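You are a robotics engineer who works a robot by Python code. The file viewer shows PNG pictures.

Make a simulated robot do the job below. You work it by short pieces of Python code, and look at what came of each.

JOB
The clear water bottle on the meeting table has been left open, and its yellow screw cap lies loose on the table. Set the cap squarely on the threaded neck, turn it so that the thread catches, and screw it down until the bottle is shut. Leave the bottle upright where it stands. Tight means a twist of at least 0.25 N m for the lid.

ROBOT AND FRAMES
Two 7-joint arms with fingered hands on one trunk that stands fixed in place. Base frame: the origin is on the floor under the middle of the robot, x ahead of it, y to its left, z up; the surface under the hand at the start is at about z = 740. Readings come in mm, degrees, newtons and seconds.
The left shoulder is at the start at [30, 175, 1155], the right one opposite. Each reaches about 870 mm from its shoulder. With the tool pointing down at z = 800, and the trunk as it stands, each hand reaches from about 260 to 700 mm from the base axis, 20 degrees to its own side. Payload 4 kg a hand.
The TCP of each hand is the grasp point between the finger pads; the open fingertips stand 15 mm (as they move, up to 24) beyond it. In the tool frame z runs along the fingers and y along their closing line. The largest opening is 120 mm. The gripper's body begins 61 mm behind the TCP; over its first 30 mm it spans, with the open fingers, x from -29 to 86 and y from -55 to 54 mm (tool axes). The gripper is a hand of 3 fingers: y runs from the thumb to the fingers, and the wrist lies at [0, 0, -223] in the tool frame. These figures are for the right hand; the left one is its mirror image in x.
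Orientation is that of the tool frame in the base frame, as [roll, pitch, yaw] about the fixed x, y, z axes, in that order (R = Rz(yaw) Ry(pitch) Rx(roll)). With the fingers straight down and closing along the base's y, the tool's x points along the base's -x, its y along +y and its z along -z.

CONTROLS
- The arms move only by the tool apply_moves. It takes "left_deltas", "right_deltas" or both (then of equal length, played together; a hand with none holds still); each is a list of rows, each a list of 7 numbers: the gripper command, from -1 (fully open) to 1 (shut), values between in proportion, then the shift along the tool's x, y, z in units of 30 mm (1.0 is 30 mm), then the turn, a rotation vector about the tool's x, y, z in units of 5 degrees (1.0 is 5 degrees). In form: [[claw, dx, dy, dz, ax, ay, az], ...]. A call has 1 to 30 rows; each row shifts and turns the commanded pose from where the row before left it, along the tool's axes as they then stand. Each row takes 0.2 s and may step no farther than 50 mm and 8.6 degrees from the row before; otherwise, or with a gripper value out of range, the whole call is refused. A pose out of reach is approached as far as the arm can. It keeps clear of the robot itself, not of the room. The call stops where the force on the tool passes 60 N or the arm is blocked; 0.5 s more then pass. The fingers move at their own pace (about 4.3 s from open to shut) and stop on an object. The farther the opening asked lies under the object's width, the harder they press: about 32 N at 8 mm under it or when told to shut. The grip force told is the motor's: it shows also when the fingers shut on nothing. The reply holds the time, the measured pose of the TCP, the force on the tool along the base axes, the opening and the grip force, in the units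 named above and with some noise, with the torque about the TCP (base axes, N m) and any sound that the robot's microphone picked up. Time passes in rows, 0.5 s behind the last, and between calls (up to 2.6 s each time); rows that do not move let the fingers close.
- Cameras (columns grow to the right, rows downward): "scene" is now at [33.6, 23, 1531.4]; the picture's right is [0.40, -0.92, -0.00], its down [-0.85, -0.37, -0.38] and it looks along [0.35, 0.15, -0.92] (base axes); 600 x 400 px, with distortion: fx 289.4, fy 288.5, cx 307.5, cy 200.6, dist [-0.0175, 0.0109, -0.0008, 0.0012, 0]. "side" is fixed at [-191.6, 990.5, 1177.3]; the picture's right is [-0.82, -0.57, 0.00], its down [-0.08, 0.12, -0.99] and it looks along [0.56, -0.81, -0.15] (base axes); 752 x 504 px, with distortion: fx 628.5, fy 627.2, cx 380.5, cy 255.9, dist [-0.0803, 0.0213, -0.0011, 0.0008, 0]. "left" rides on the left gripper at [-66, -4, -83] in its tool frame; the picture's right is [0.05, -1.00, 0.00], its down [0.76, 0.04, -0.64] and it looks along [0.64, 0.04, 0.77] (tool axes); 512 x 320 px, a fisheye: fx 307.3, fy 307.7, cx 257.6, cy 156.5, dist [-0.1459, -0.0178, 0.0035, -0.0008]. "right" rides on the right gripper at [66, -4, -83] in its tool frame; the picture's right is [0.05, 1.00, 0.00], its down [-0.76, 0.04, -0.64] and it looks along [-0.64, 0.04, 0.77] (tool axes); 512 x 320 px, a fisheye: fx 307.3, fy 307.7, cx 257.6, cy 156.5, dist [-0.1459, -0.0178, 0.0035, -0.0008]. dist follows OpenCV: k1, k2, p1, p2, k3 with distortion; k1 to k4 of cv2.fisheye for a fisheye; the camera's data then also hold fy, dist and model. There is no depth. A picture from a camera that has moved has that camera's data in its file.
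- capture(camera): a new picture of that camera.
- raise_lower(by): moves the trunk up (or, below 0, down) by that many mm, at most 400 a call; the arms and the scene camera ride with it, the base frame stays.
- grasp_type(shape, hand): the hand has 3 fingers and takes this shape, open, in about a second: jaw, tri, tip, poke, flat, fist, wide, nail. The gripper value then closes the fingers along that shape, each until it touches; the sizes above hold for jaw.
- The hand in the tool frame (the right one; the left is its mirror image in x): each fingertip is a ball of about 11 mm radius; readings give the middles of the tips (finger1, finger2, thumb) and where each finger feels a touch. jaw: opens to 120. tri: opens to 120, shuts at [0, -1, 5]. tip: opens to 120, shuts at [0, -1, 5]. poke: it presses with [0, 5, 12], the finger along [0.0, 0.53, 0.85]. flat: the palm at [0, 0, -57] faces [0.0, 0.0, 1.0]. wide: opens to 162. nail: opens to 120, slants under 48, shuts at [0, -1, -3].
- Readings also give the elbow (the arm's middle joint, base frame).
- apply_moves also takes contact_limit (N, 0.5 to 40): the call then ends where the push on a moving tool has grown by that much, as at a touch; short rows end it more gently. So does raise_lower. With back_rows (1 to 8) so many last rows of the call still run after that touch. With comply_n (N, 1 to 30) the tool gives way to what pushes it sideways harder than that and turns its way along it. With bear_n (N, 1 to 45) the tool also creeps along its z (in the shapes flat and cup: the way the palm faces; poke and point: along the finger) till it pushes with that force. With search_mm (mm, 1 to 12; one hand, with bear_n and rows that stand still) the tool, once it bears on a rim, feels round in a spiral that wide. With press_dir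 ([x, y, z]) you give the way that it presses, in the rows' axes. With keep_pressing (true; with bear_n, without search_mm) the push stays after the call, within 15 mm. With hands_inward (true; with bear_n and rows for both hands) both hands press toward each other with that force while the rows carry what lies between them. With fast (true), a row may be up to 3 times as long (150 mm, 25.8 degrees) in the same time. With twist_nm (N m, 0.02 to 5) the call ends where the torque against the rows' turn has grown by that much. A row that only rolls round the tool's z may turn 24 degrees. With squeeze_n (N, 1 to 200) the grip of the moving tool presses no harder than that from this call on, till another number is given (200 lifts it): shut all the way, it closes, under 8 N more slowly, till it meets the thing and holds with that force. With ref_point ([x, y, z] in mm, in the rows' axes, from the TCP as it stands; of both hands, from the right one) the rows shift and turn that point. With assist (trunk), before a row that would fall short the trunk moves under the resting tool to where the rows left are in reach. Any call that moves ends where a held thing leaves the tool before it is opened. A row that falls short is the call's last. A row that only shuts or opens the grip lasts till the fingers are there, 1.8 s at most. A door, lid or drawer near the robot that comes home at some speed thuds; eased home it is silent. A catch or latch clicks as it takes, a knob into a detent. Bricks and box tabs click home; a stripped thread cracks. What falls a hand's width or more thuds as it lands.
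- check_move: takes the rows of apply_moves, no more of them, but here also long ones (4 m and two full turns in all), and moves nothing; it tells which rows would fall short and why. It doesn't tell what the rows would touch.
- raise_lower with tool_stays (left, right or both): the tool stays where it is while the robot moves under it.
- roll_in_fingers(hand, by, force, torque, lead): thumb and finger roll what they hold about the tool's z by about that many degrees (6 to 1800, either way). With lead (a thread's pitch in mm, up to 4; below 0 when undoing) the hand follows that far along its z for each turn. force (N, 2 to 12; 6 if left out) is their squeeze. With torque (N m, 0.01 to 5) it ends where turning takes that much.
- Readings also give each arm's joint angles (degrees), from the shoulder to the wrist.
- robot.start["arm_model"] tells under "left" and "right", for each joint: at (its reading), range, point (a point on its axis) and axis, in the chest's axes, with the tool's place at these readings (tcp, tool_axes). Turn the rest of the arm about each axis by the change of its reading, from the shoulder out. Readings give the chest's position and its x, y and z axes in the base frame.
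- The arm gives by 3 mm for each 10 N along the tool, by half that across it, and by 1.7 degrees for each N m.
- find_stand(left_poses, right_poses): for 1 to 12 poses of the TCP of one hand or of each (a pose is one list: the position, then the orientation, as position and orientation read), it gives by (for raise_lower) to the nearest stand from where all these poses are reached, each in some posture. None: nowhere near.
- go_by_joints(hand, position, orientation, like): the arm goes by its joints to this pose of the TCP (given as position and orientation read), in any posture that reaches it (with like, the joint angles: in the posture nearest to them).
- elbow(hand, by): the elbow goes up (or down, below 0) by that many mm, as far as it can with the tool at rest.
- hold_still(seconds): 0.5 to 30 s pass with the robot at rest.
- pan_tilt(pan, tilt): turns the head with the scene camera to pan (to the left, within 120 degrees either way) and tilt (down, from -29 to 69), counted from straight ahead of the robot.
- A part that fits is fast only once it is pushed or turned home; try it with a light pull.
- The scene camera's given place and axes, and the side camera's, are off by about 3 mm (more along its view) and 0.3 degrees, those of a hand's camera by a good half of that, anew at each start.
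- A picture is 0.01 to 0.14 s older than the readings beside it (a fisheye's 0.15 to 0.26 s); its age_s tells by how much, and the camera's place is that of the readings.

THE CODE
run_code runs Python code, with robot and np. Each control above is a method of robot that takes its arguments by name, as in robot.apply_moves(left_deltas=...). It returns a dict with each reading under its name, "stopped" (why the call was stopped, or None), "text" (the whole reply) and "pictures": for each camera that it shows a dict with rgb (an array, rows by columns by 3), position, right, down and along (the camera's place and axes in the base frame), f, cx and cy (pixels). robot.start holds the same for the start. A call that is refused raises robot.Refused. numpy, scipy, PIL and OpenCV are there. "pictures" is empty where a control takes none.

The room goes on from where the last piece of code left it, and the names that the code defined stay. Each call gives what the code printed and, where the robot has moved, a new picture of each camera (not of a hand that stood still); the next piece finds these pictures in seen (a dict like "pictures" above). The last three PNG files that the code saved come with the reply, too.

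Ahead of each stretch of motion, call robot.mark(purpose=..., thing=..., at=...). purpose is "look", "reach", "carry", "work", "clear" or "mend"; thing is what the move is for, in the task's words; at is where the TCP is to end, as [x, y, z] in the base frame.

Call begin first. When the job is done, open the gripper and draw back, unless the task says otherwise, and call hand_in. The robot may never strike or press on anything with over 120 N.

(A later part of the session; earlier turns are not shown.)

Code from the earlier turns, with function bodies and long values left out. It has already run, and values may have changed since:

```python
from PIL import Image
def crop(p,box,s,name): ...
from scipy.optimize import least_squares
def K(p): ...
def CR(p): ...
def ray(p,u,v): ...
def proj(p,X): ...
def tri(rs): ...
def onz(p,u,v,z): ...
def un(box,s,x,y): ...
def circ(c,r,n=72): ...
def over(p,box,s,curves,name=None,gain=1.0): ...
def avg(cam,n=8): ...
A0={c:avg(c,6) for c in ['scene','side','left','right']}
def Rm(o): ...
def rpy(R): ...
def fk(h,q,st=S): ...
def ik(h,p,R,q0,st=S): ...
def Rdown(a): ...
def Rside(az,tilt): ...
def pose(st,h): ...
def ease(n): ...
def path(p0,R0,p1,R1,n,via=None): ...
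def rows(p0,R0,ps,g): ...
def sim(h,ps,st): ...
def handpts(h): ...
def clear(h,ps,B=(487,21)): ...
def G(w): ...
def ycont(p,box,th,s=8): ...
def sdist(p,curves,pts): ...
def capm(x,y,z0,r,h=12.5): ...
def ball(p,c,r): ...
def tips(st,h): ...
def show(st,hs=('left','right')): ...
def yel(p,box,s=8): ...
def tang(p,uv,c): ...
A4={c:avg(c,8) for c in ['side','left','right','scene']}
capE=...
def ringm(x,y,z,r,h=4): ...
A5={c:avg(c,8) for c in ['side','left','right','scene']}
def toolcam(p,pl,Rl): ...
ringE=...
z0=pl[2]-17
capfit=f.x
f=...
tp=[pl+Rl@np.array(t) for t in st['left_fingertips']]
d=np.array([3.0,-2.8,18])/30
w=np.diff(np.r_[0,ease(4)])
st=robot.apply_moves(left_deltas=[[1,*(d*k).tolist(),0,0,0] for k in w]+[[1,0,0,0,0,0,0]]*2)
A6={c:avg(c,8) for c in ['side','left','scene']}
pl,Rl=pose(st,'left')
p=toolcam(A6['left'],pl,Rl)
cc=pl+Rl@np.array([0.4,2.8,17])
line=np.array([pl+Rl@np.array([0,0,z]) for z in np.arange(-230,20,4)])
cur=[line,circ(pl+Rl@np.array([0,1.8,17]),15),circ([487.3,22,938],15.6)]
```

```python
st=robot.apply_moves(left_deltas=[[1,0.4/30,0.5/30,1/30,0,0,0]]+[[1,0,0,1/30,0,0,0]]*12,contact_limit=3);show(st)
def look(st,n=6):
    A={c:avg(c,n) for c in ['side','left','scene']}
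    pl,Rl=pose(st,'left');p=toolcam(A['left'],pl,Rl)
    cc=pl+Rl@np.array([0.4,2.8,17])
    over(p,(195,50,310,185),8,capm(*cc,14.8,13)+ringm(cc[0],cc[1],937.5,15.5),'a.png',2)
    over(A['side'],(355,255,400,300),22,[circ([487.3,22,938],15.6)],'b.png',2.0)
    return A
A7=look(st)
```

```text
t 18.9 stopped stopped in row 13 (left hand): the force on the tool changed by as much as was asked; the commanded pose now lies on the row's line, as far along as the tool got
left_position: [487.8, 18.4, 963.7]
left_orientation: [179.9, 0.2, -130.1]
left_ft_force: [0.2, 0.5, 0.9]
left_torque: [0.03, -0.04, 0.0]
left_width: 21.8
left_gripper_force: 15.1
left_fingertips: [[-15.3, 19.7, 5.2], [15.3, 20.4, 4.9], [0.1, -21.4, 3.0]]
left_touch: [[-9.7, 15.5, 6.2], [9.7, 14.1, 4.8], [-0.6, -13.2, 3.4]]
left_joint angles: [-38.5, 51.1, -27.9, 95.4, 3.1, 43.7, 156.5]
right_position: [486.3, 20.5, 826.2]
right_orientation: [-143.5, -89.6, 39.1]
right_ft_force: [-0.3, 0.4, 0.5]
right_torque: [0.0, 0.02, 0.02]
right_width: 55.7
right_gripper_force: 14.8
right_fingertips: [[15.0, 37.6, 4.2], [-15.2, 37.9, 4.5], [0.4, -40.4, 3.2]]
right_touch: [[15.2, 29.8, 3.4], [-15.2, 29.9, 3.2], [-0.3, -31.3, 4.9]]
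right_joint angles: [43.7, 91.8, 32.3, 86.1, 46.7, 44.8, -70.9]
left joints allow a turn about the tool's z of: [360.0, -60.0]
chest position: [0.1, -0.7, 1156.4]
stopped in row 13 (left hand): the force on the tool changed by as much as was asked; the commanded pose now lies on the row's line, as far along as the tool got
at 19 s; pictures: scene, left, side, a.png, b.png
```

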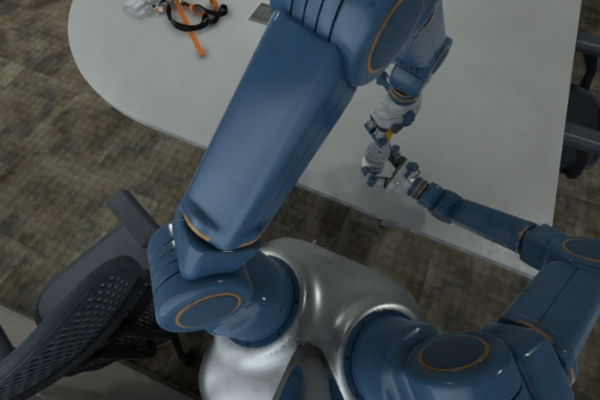

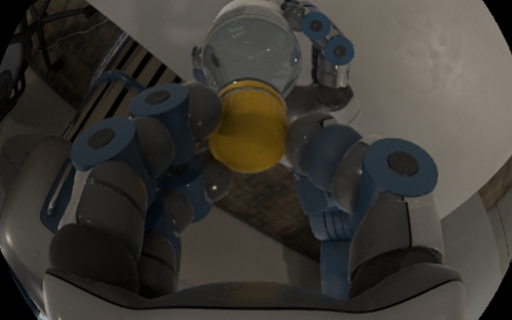

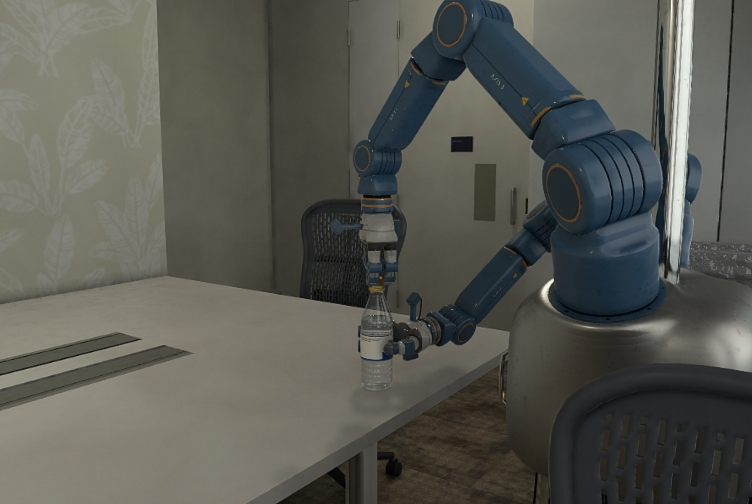

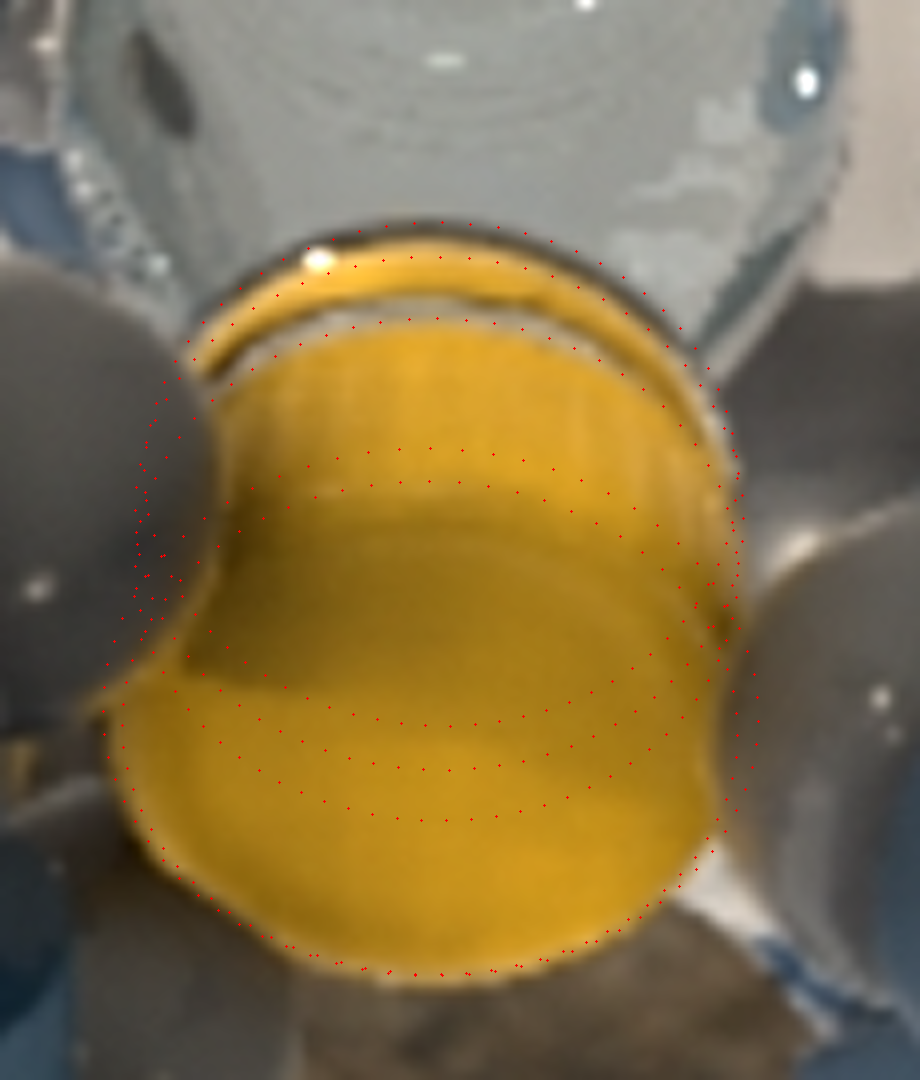

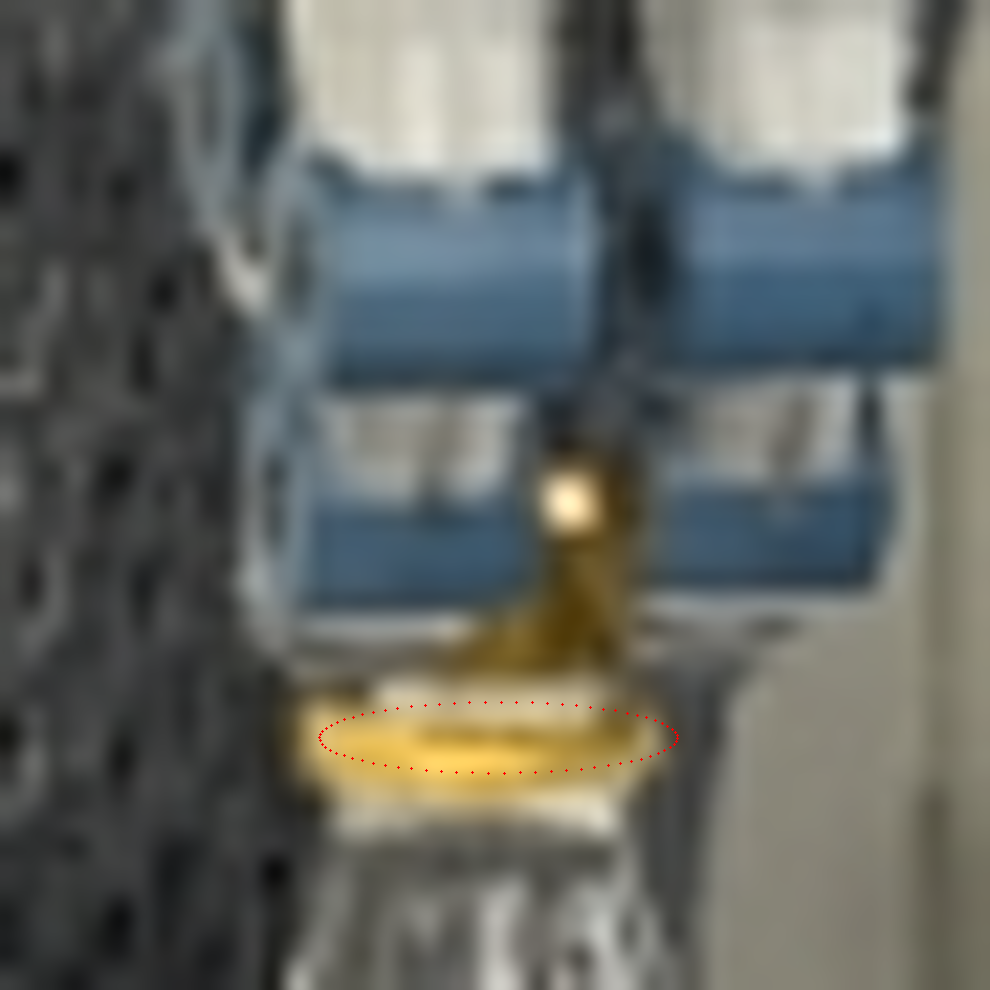

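```python
ang=np.diff(np.r_[0,ease(24)])*320
rl=[[1,0,0,0,0,0,float(a/5)] for a in ang]
c=robot.check_move(left_deltas=rl);print(c['text'])
if 'every row' in c['text']:
    robot.mark(purpose='work',thing='yellow screw cap',at=[486,20,961])
    st=robot.apply_moves(left_deltas=rl,bear_n=3,twist_nm=0.18,ref_point=[0,1.6,10]);show(st)
    A8=look(st)
```

```text
every row is in reach
left fingertips at the last pose, as now bent (base frame): [[467.0, 34.0, 959.0], [467.0, 4.0, 959.0], [509.0, 19.0, 961.0]]
t 23.6 stopped stopped in row 21 (left hand): the torque grew by the amount asked; the commanded pose is now the measured one
left_position: [487.0, 20.7, 960.6]
left_orientation: [180.0, 0.0, -38.7]
left_ft_force: [2.7, 0.4, 0.6]
left_torque: [0.04, 0.03, 0.09]
left_width: 21.8
left_gripper_force: 14.4
left_fingertips: [[-15.5, 22.3, 4.8], [15.8, 19.0, 4.2], [0.1, -21.4, 3.0]]
left_touch: [[-10.7, 14.7, 3.8], [9.5, 13.7, 3.8], [0.8, -13.9, 3.8]]
left_joint angles: [1.5, 51.4, 28.7, 95.7, -51.2, 57.2, -73.4]
right_position: [486.6, 19.9, 826.3]
right_orientation: [-153.5, -89.7, 48.4]
right_ft_force: [-2.0, 0.4, 2.5]
right_torque: [-0.02, -0.08, -0.09]
right_width: 55.6
right_gripper_force: 15.1
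right_fingertips: [[15.1, 36.7, 4.1], [-15.2, 37.9, 4.5], [0.4, -40.4, 3.2]]
right_touch: [[14.4, 29.2, 3.8], [-14.8, 29.0, 3.8], [0.3, -31.1, 2.4]]
right_joint angles: [44.1, 92.0, 32.6, 86.5, 47.0, 44.3, -71.6]
left joints allow a turn about the tool's z of: [110.0, -330.0]
chest position: [0.0, -1.0, 1156.4]
stopped in row 21 (left hand): the torque grew by the amount asked; the commanded pose is now the measured one
at 24 s; pictures: scene, right, left, side, a.png, b.png
```

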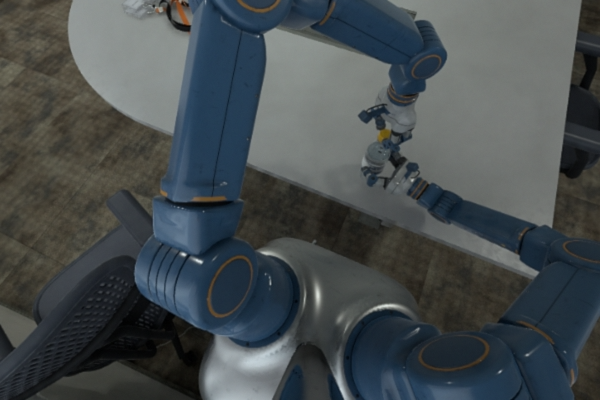

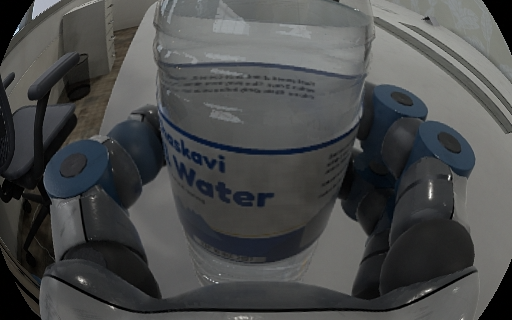

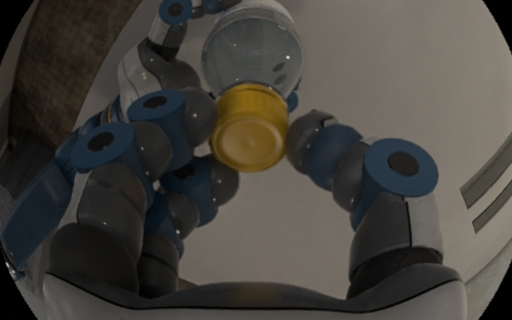

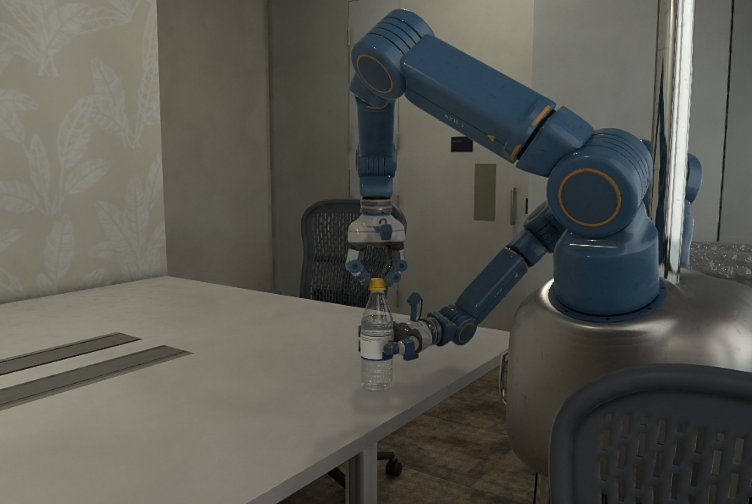

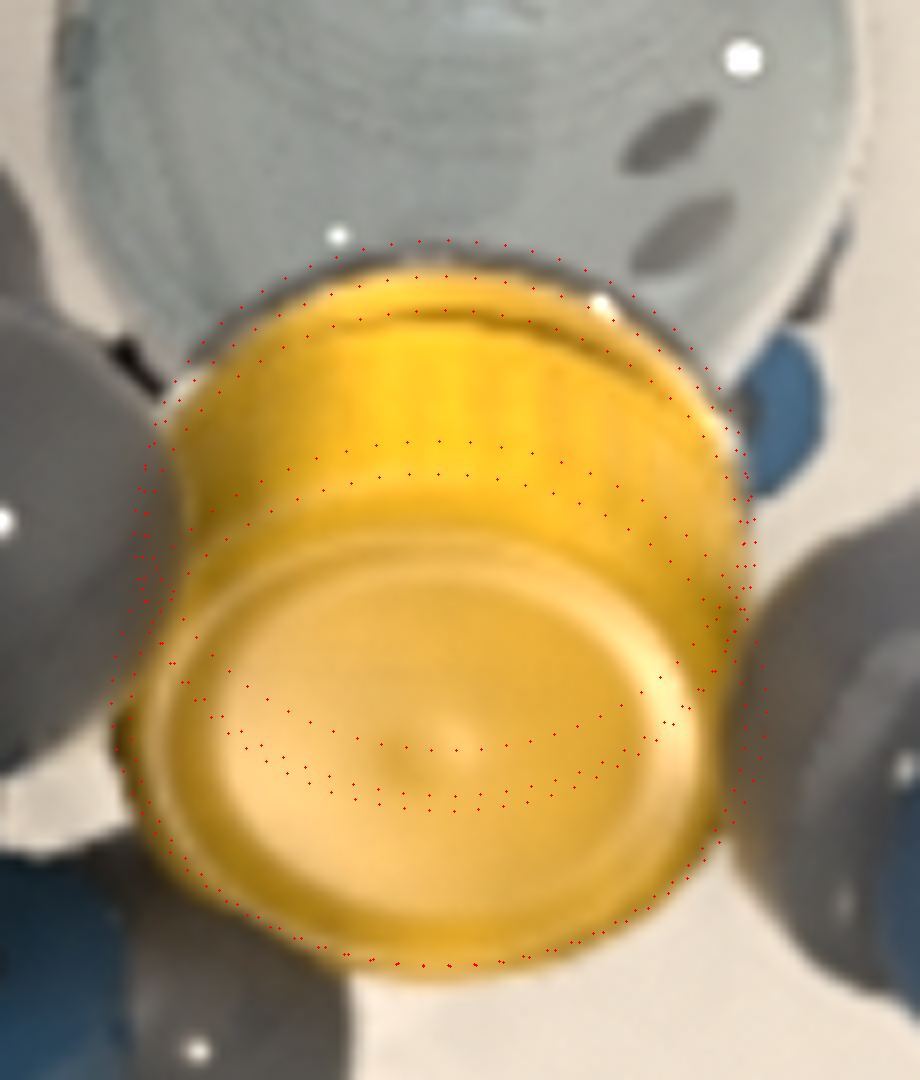

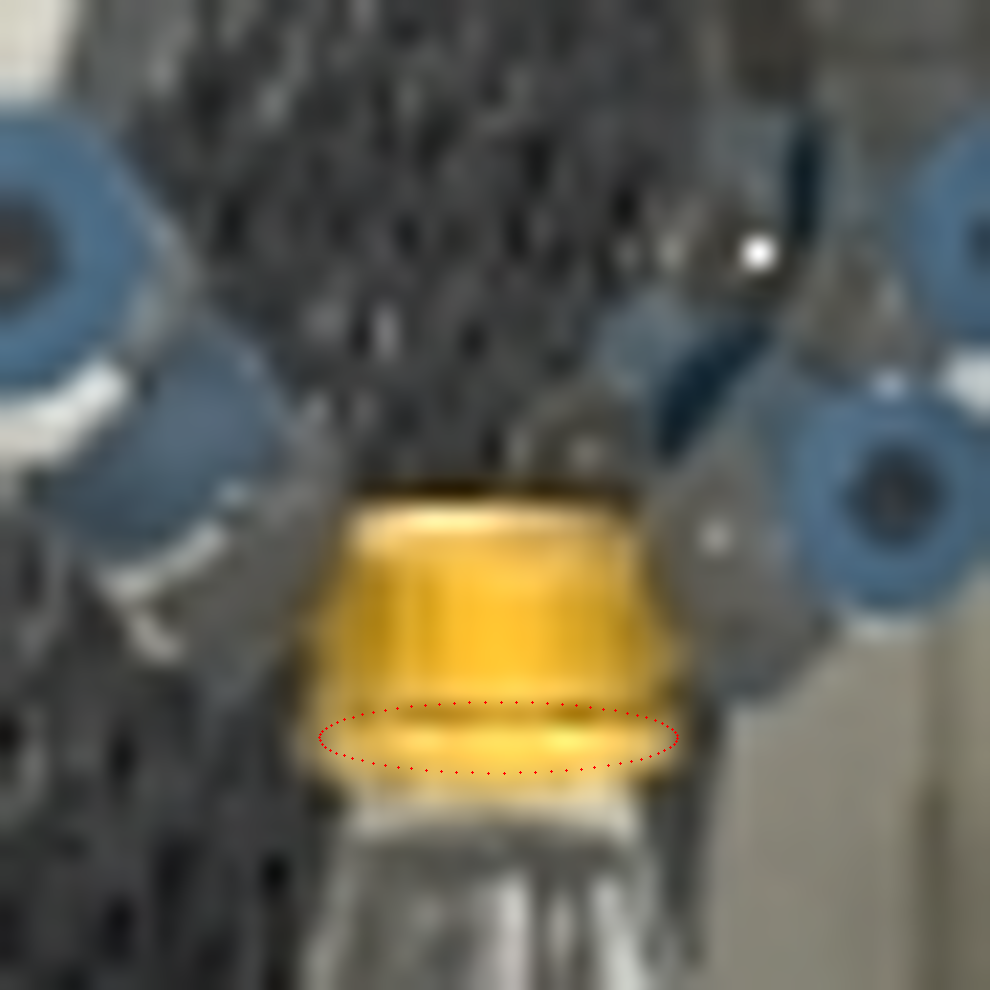

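```python
rl=[[1,0,0,0,0,0,0]]+[[1,0,0,0,0,0,2/5]]*25
st=robot.apply_moves(left_deltas=rl,squeeze_n=28,bear_n=3,twist_nm=0.29,ref_point=[0,1.6,10]);show(st)
A9=look(st)
```

```text
t 27.1 stopped stopped in row 10 (left hand): the torque grew by the amount asked; the commanded pose is now the measured one
left_position: [488.5, 20.5, 959.2]
left_orientation: [-179.9, 0.0, -53.7]
left_ft_force: [1.8, 0.3, 2.2]
left_torque: [0.06, -0.04, 0.34]
left_width: 21.8
left_gripper_force: 27.8
left_fingertips: [[-14.3, 20.9, 4.9], [17.3, 16.6, 2.8], [-0.2, -21.2, 2.1]]
left_touch: [[-9.9, 15.4, 4.9], [11.6, 11.9, 2.8], [0.0, -12.8, 2.9]]
left_joint angles: [2.9, 52.4, 30.9, 95.3, -53.1, 58.6, -87.3]
right_position: [488.5, 19.1, 827.4]
right_orientation: [-166.9, -89.6, 60.9]
right_ft_force: [-1.4, 0.0, 2.5]
right_torque: [-0.01, 0.02, -0.3]
right_width: 55.6
right_gripper_force: 14.9
right_fingertips: [[15.1, 36.7, 4.1], [-15.2, 37.0, 3.6], [0.4, -40.4, 3.2]]
right_touch: [[14.2, 28.7, 3.3], [-15.0, 28.5, 3.1], [-0.9, -31.5, 2.3]]
right_joint angles: [44.8, 92.2, 33.1, 87.1, 47.6, 43.4, -72.5]
left joints allow a turn about the tool's z of: [90.0, -340.0]
chest position: [0.2, -0.7, 1156.4]
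stopped in row 10 (left hand): the torque grew by the amount asked; the commanded pose is now the measured one
at 27 s; pictures: scene, right, left, side, a.png, b.png
```

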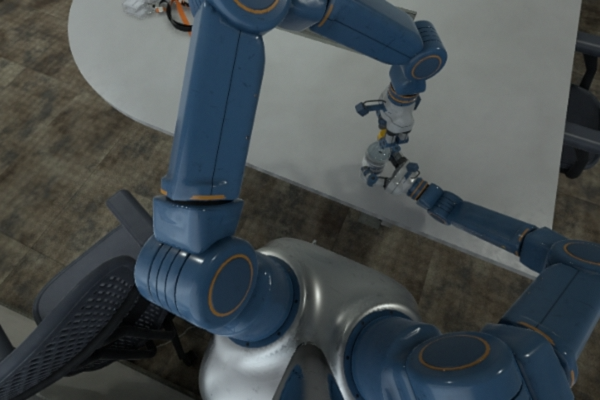

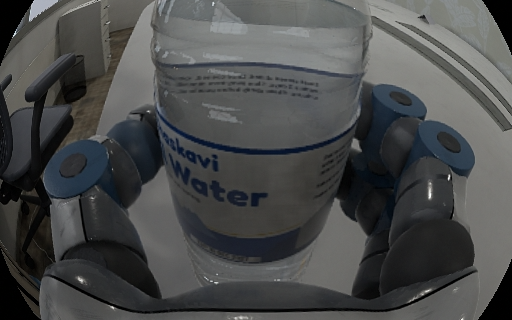

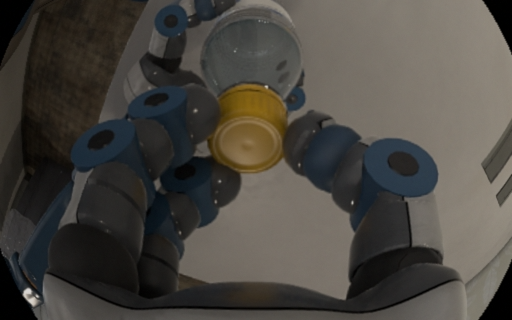

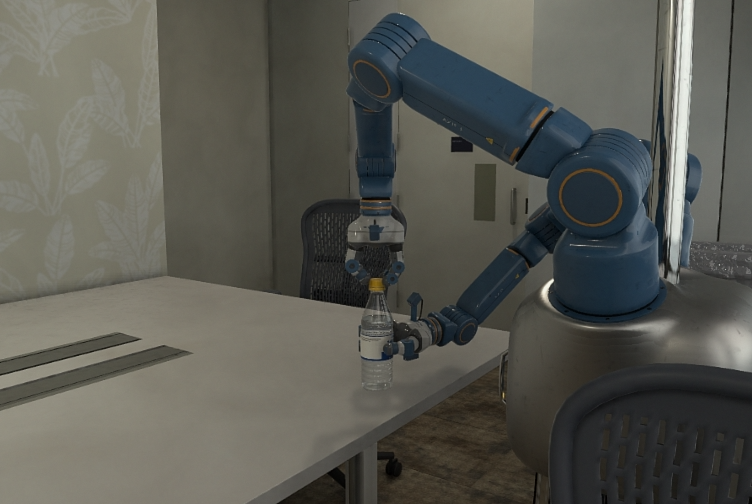

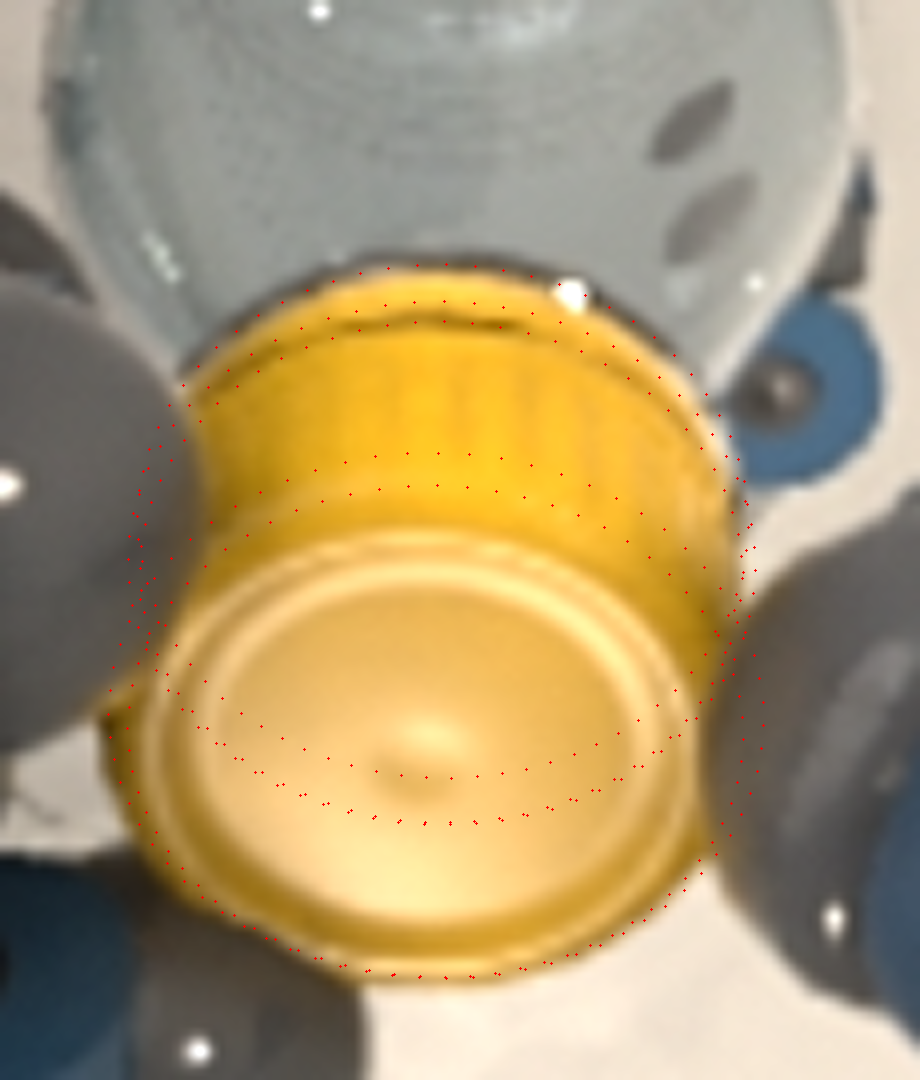

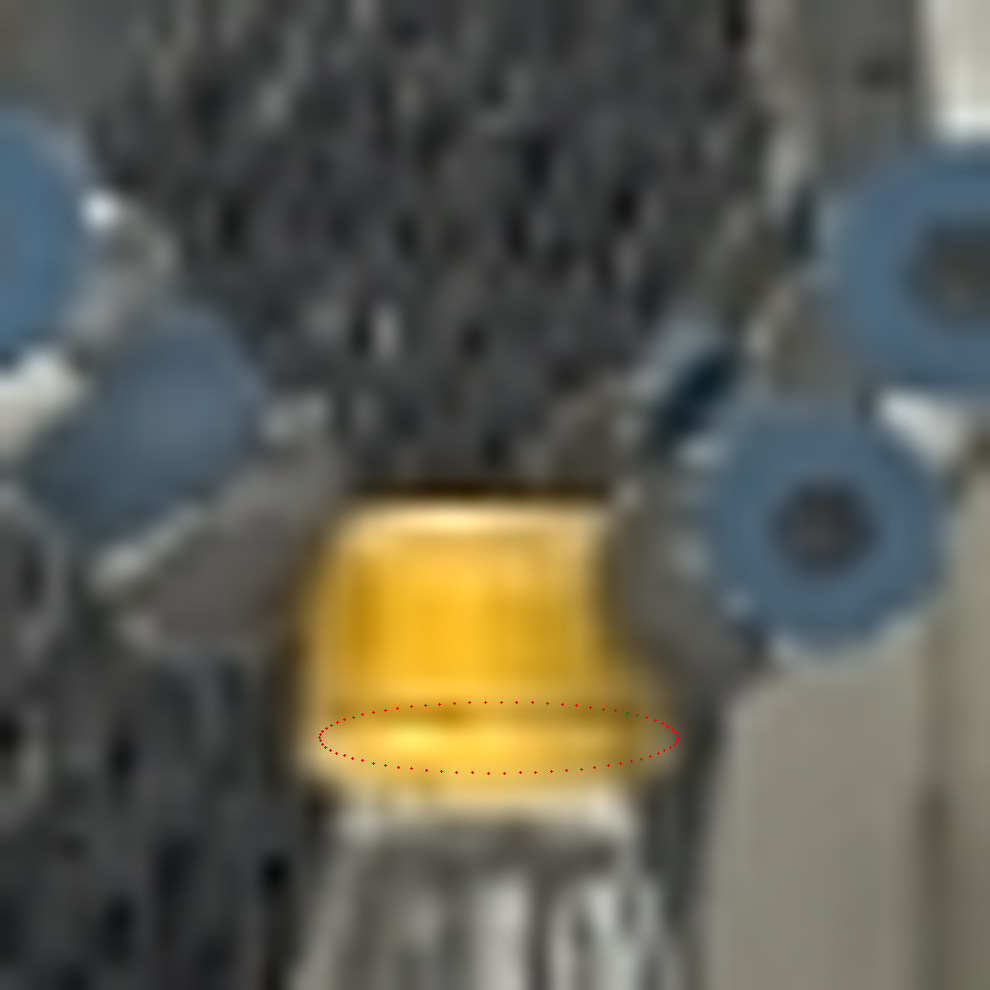

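```python
pl,Rl=pose(st,'left')
end=pl+[10,90,130]
rl=[[G(70),0,0,0,0,0,0]]+rows(pl,Rl,path(pl,Rl,end,Rl,9,via=pl+[0,0,110]),G(70))
rl[0][0]=G(50)
c=robot.check_move(left_deltas=rl);print(c['text'])
if 'every row' in c['text']:
    robot.mark(purpose='clear',thing='yellow screw cap',at=end.tolist())
    st=robot.apply_moves(left_deltas=rl);show(st)
    A10={c:avg(c,8) for c in ['side','left','scene']}
    over(A10['side'],(355,265,400,305),22,[],'a.png',1.6)
    over(A10['scene'],(355,115,405,180),14,[],'b.png',1.6)
```

```text
every row is in reach
left fingertips at the last pose, as now bent (base frame): [[474.0, 110.0, 1085.0], [495.0, 87.0, 1087.0], [517.0, 124.0, 1088.0]]
t 30.5 stopped None
left_position: [497.6, 113.3, 1090.3]
left_orientation: [180.0, 0.0, -54.4]
left_ft_force: [-0.1, 0.4, 0.1]
left_torque: [-0.03, -0.03, 0.03]
left_width: 68.7
left_gripper_force: 0.1
left_fingertips: [[-14.9, 46.2, 3.3], [16.1, 46.5, 3.6], [0.0, -45.7, 3.2]]
left_joint angles: [12.0, 36.3, 37.1, 91.8, -42.1, 72.1, -105.0]
right_position: [488.4, 19.1, 827.4]
right_orientation: [-164.3, -89.7, 58.7]
right_ft_force: [-0.8, -0.2, 1.8]
right_torque: [0.02, -0.04, -0.03]
right_width: 55.6
right_gripper_force: 15.1
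right_fingertips: [[15.1, 36.7, 4.1], [-15.2, 37.0, 3.6], [0.4, -40.4, 3.2]]
right_touch: [[14.7, 29.1, 4.1], [-14.7, 29.7, 4.2], [0.2, -30.7, 3.9]]
right_joint angles: [44.4, 92.0, 32.8, 86.7, 47.3, 43.9, -71.9]
left joints allow a turn about the tool's z of: [80.0, -350.0]
chest position: [0.1, -0.7, 1156.4]
at 30 s; pictures: scene, left, side, a.png, b.png
```

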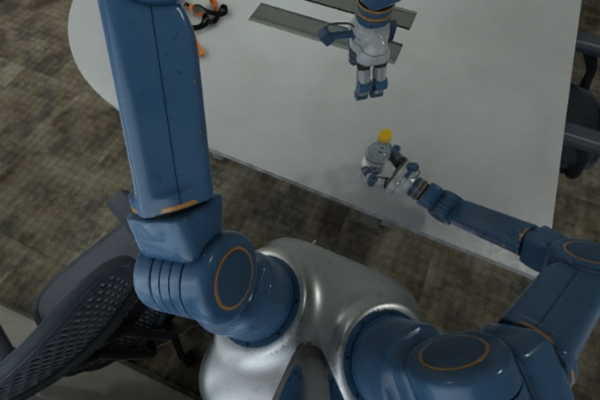

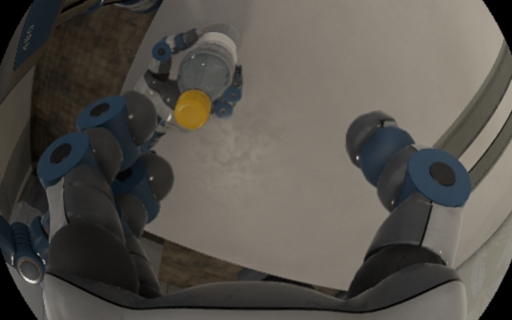

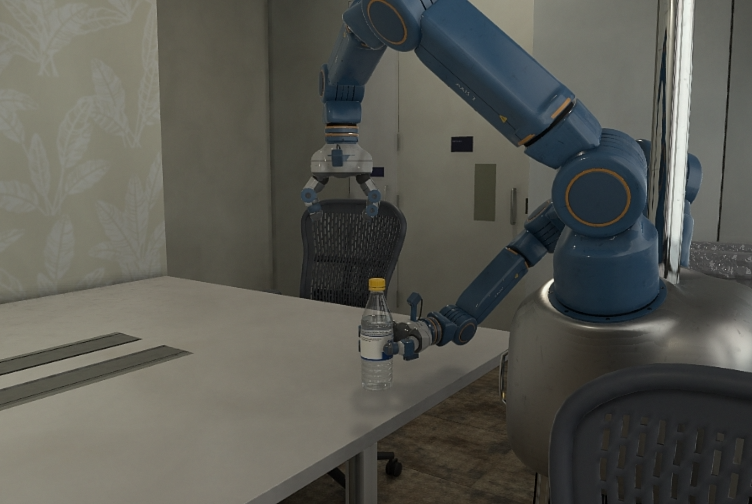

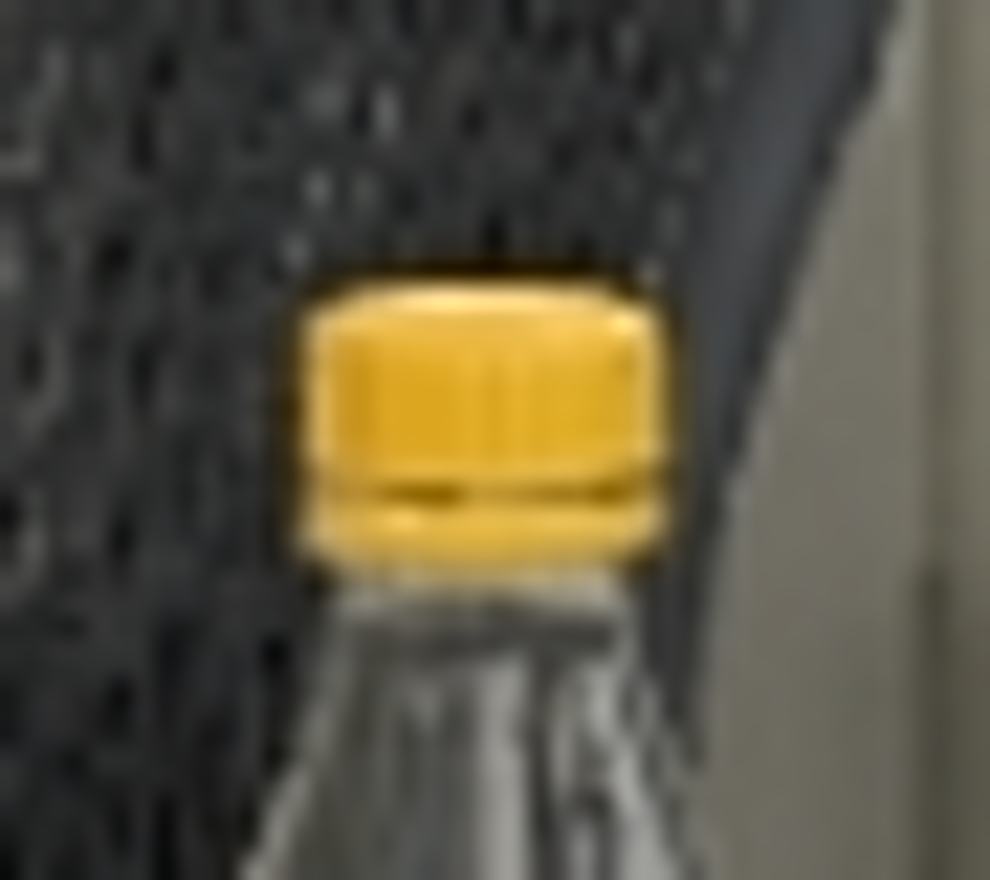

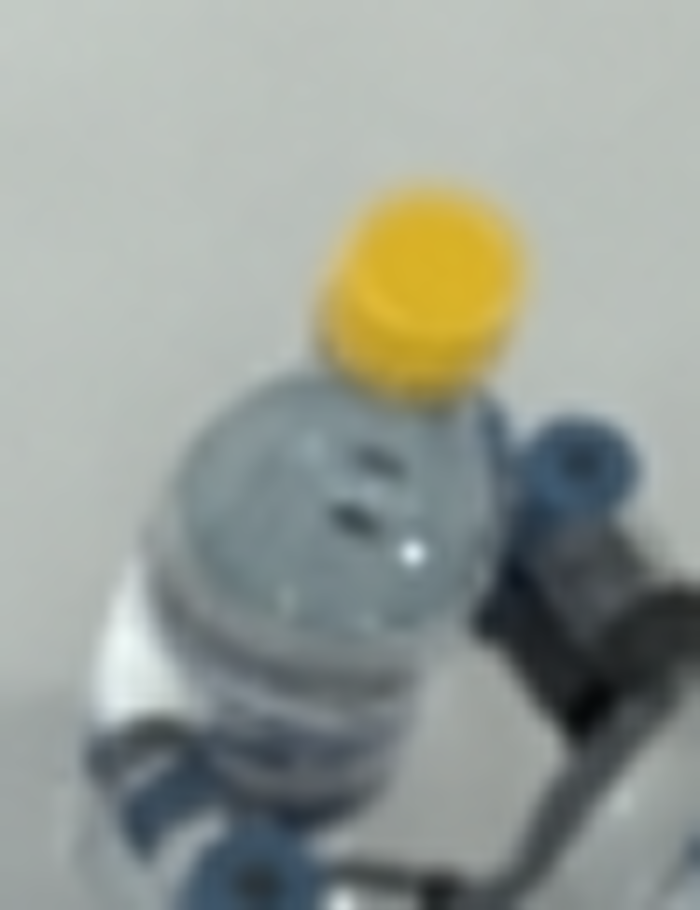

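```python
pr,Rr=pose(st,'right')
end=pr-Rr[:,2]*140+[0,0,60]
rr=[[G(90),0,0,0,0,0,0]]+rows(pr,Rr,path(pr,Rr,end,Rr,9,via=pr-Rr[:,2]*100),-1)
c=robot.check_move(right_deltas=rr);print(c['text'])
if 'every row' in c['text']:
    robot.mark(purpose='clear',thing='water bottle',at=end.tolist())
    st=robot.apply_moves(right_deltas=rr);show(st)
    A11={c:avg(c,6) for c in ['side','scene']}
    Image.fromarray(np.hstack([over(A['side'],(340,268,415,400),7,[],None,1.4) for A in(A0,A11)])).save('a.png')
    Image.fromarray(np.hstack([over(A['scene'],(350,118,405,190),10,[],None,1.4) for A in(A0,A11)])).save('b.png')
```

```text
every row is in reach
right fingertips at the last pose, as now bent (base frame): [[487.0, -122.0, 903.0], [487.0, -122.0, 873.0], [412.0, -102.0, 889.0]]
t 33.9 stopped None
left_position: [497.9, 113.2, 1090.0]
left_orientation: [-180.0, 0.1, -54.4]
left_ft_force: [1.1, 0.4, 0.4]
left_torque: [0.01, 0.02, 0.01]
left_width: 68.7
left_gripper_force: 0.0
left_fingertips: [[-14.9, 46.2, 3.3], [16.1, 46.5, 3.6], [0.0, -45.7, 3.2]]
left_joint angles: [11.9, 36.3, 37.1, 91.7, -42.1, 72.1, -104.9]
right_position: [450.7, -114.7, 887.5]
right_orientation: [-150.5, -89.6, 45.1]
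right_ft_force: [-0.4, -0.1, -0.6]
right_torque: [0.04, 0.01, -0.01]
right_width: 119.6
right_gripper_force: 0.1
right_fingertips: [[15.1, 70.7, 4.8], [-15.2, 70.8, 5.1], [0.5, -71.9, 3.2]]
right_joint angles: [56.4, 73.7, 29.4, 98.2, 42.8, 54.7, -66.7]
right joints allow a turn about the tool's z of: [250.0, -170.0]
chest position: [0.2, -0.8, 1156.4]
at 34 s; pictures: scene, right, side, a.png, b.png
```

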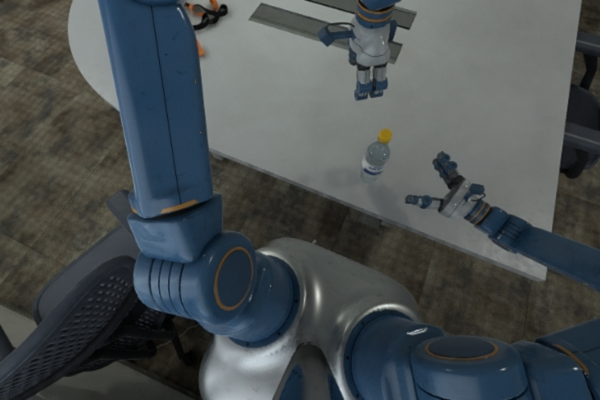

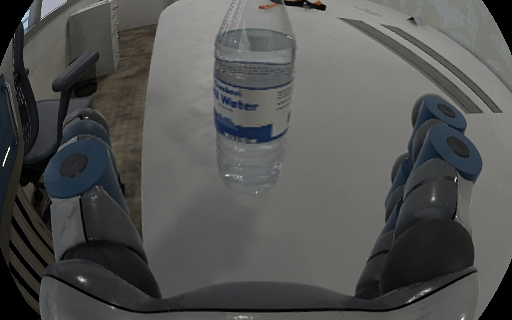

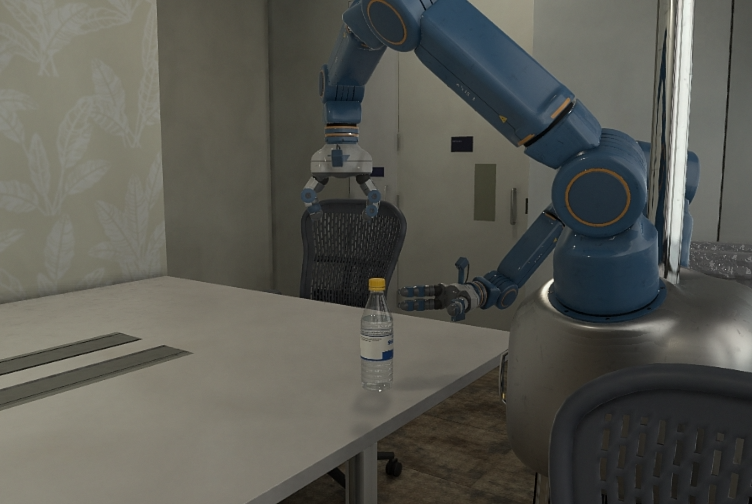

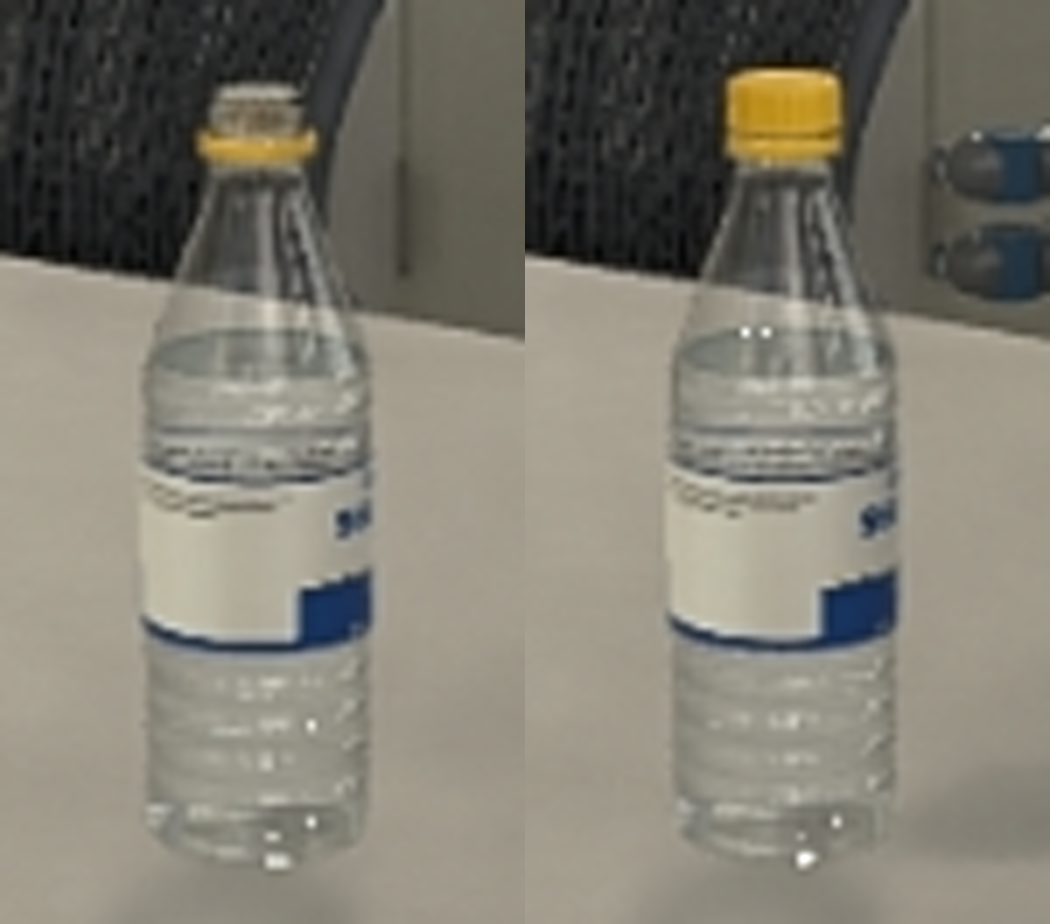

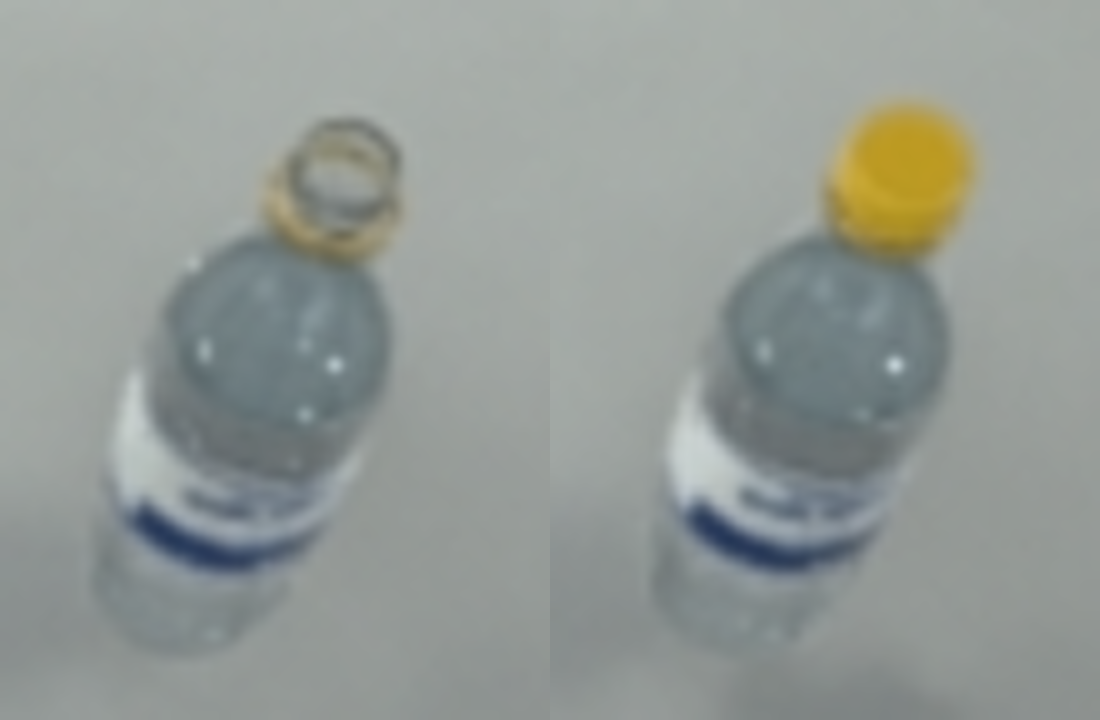

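Request:
hand_in()

```text
Handed in.
```

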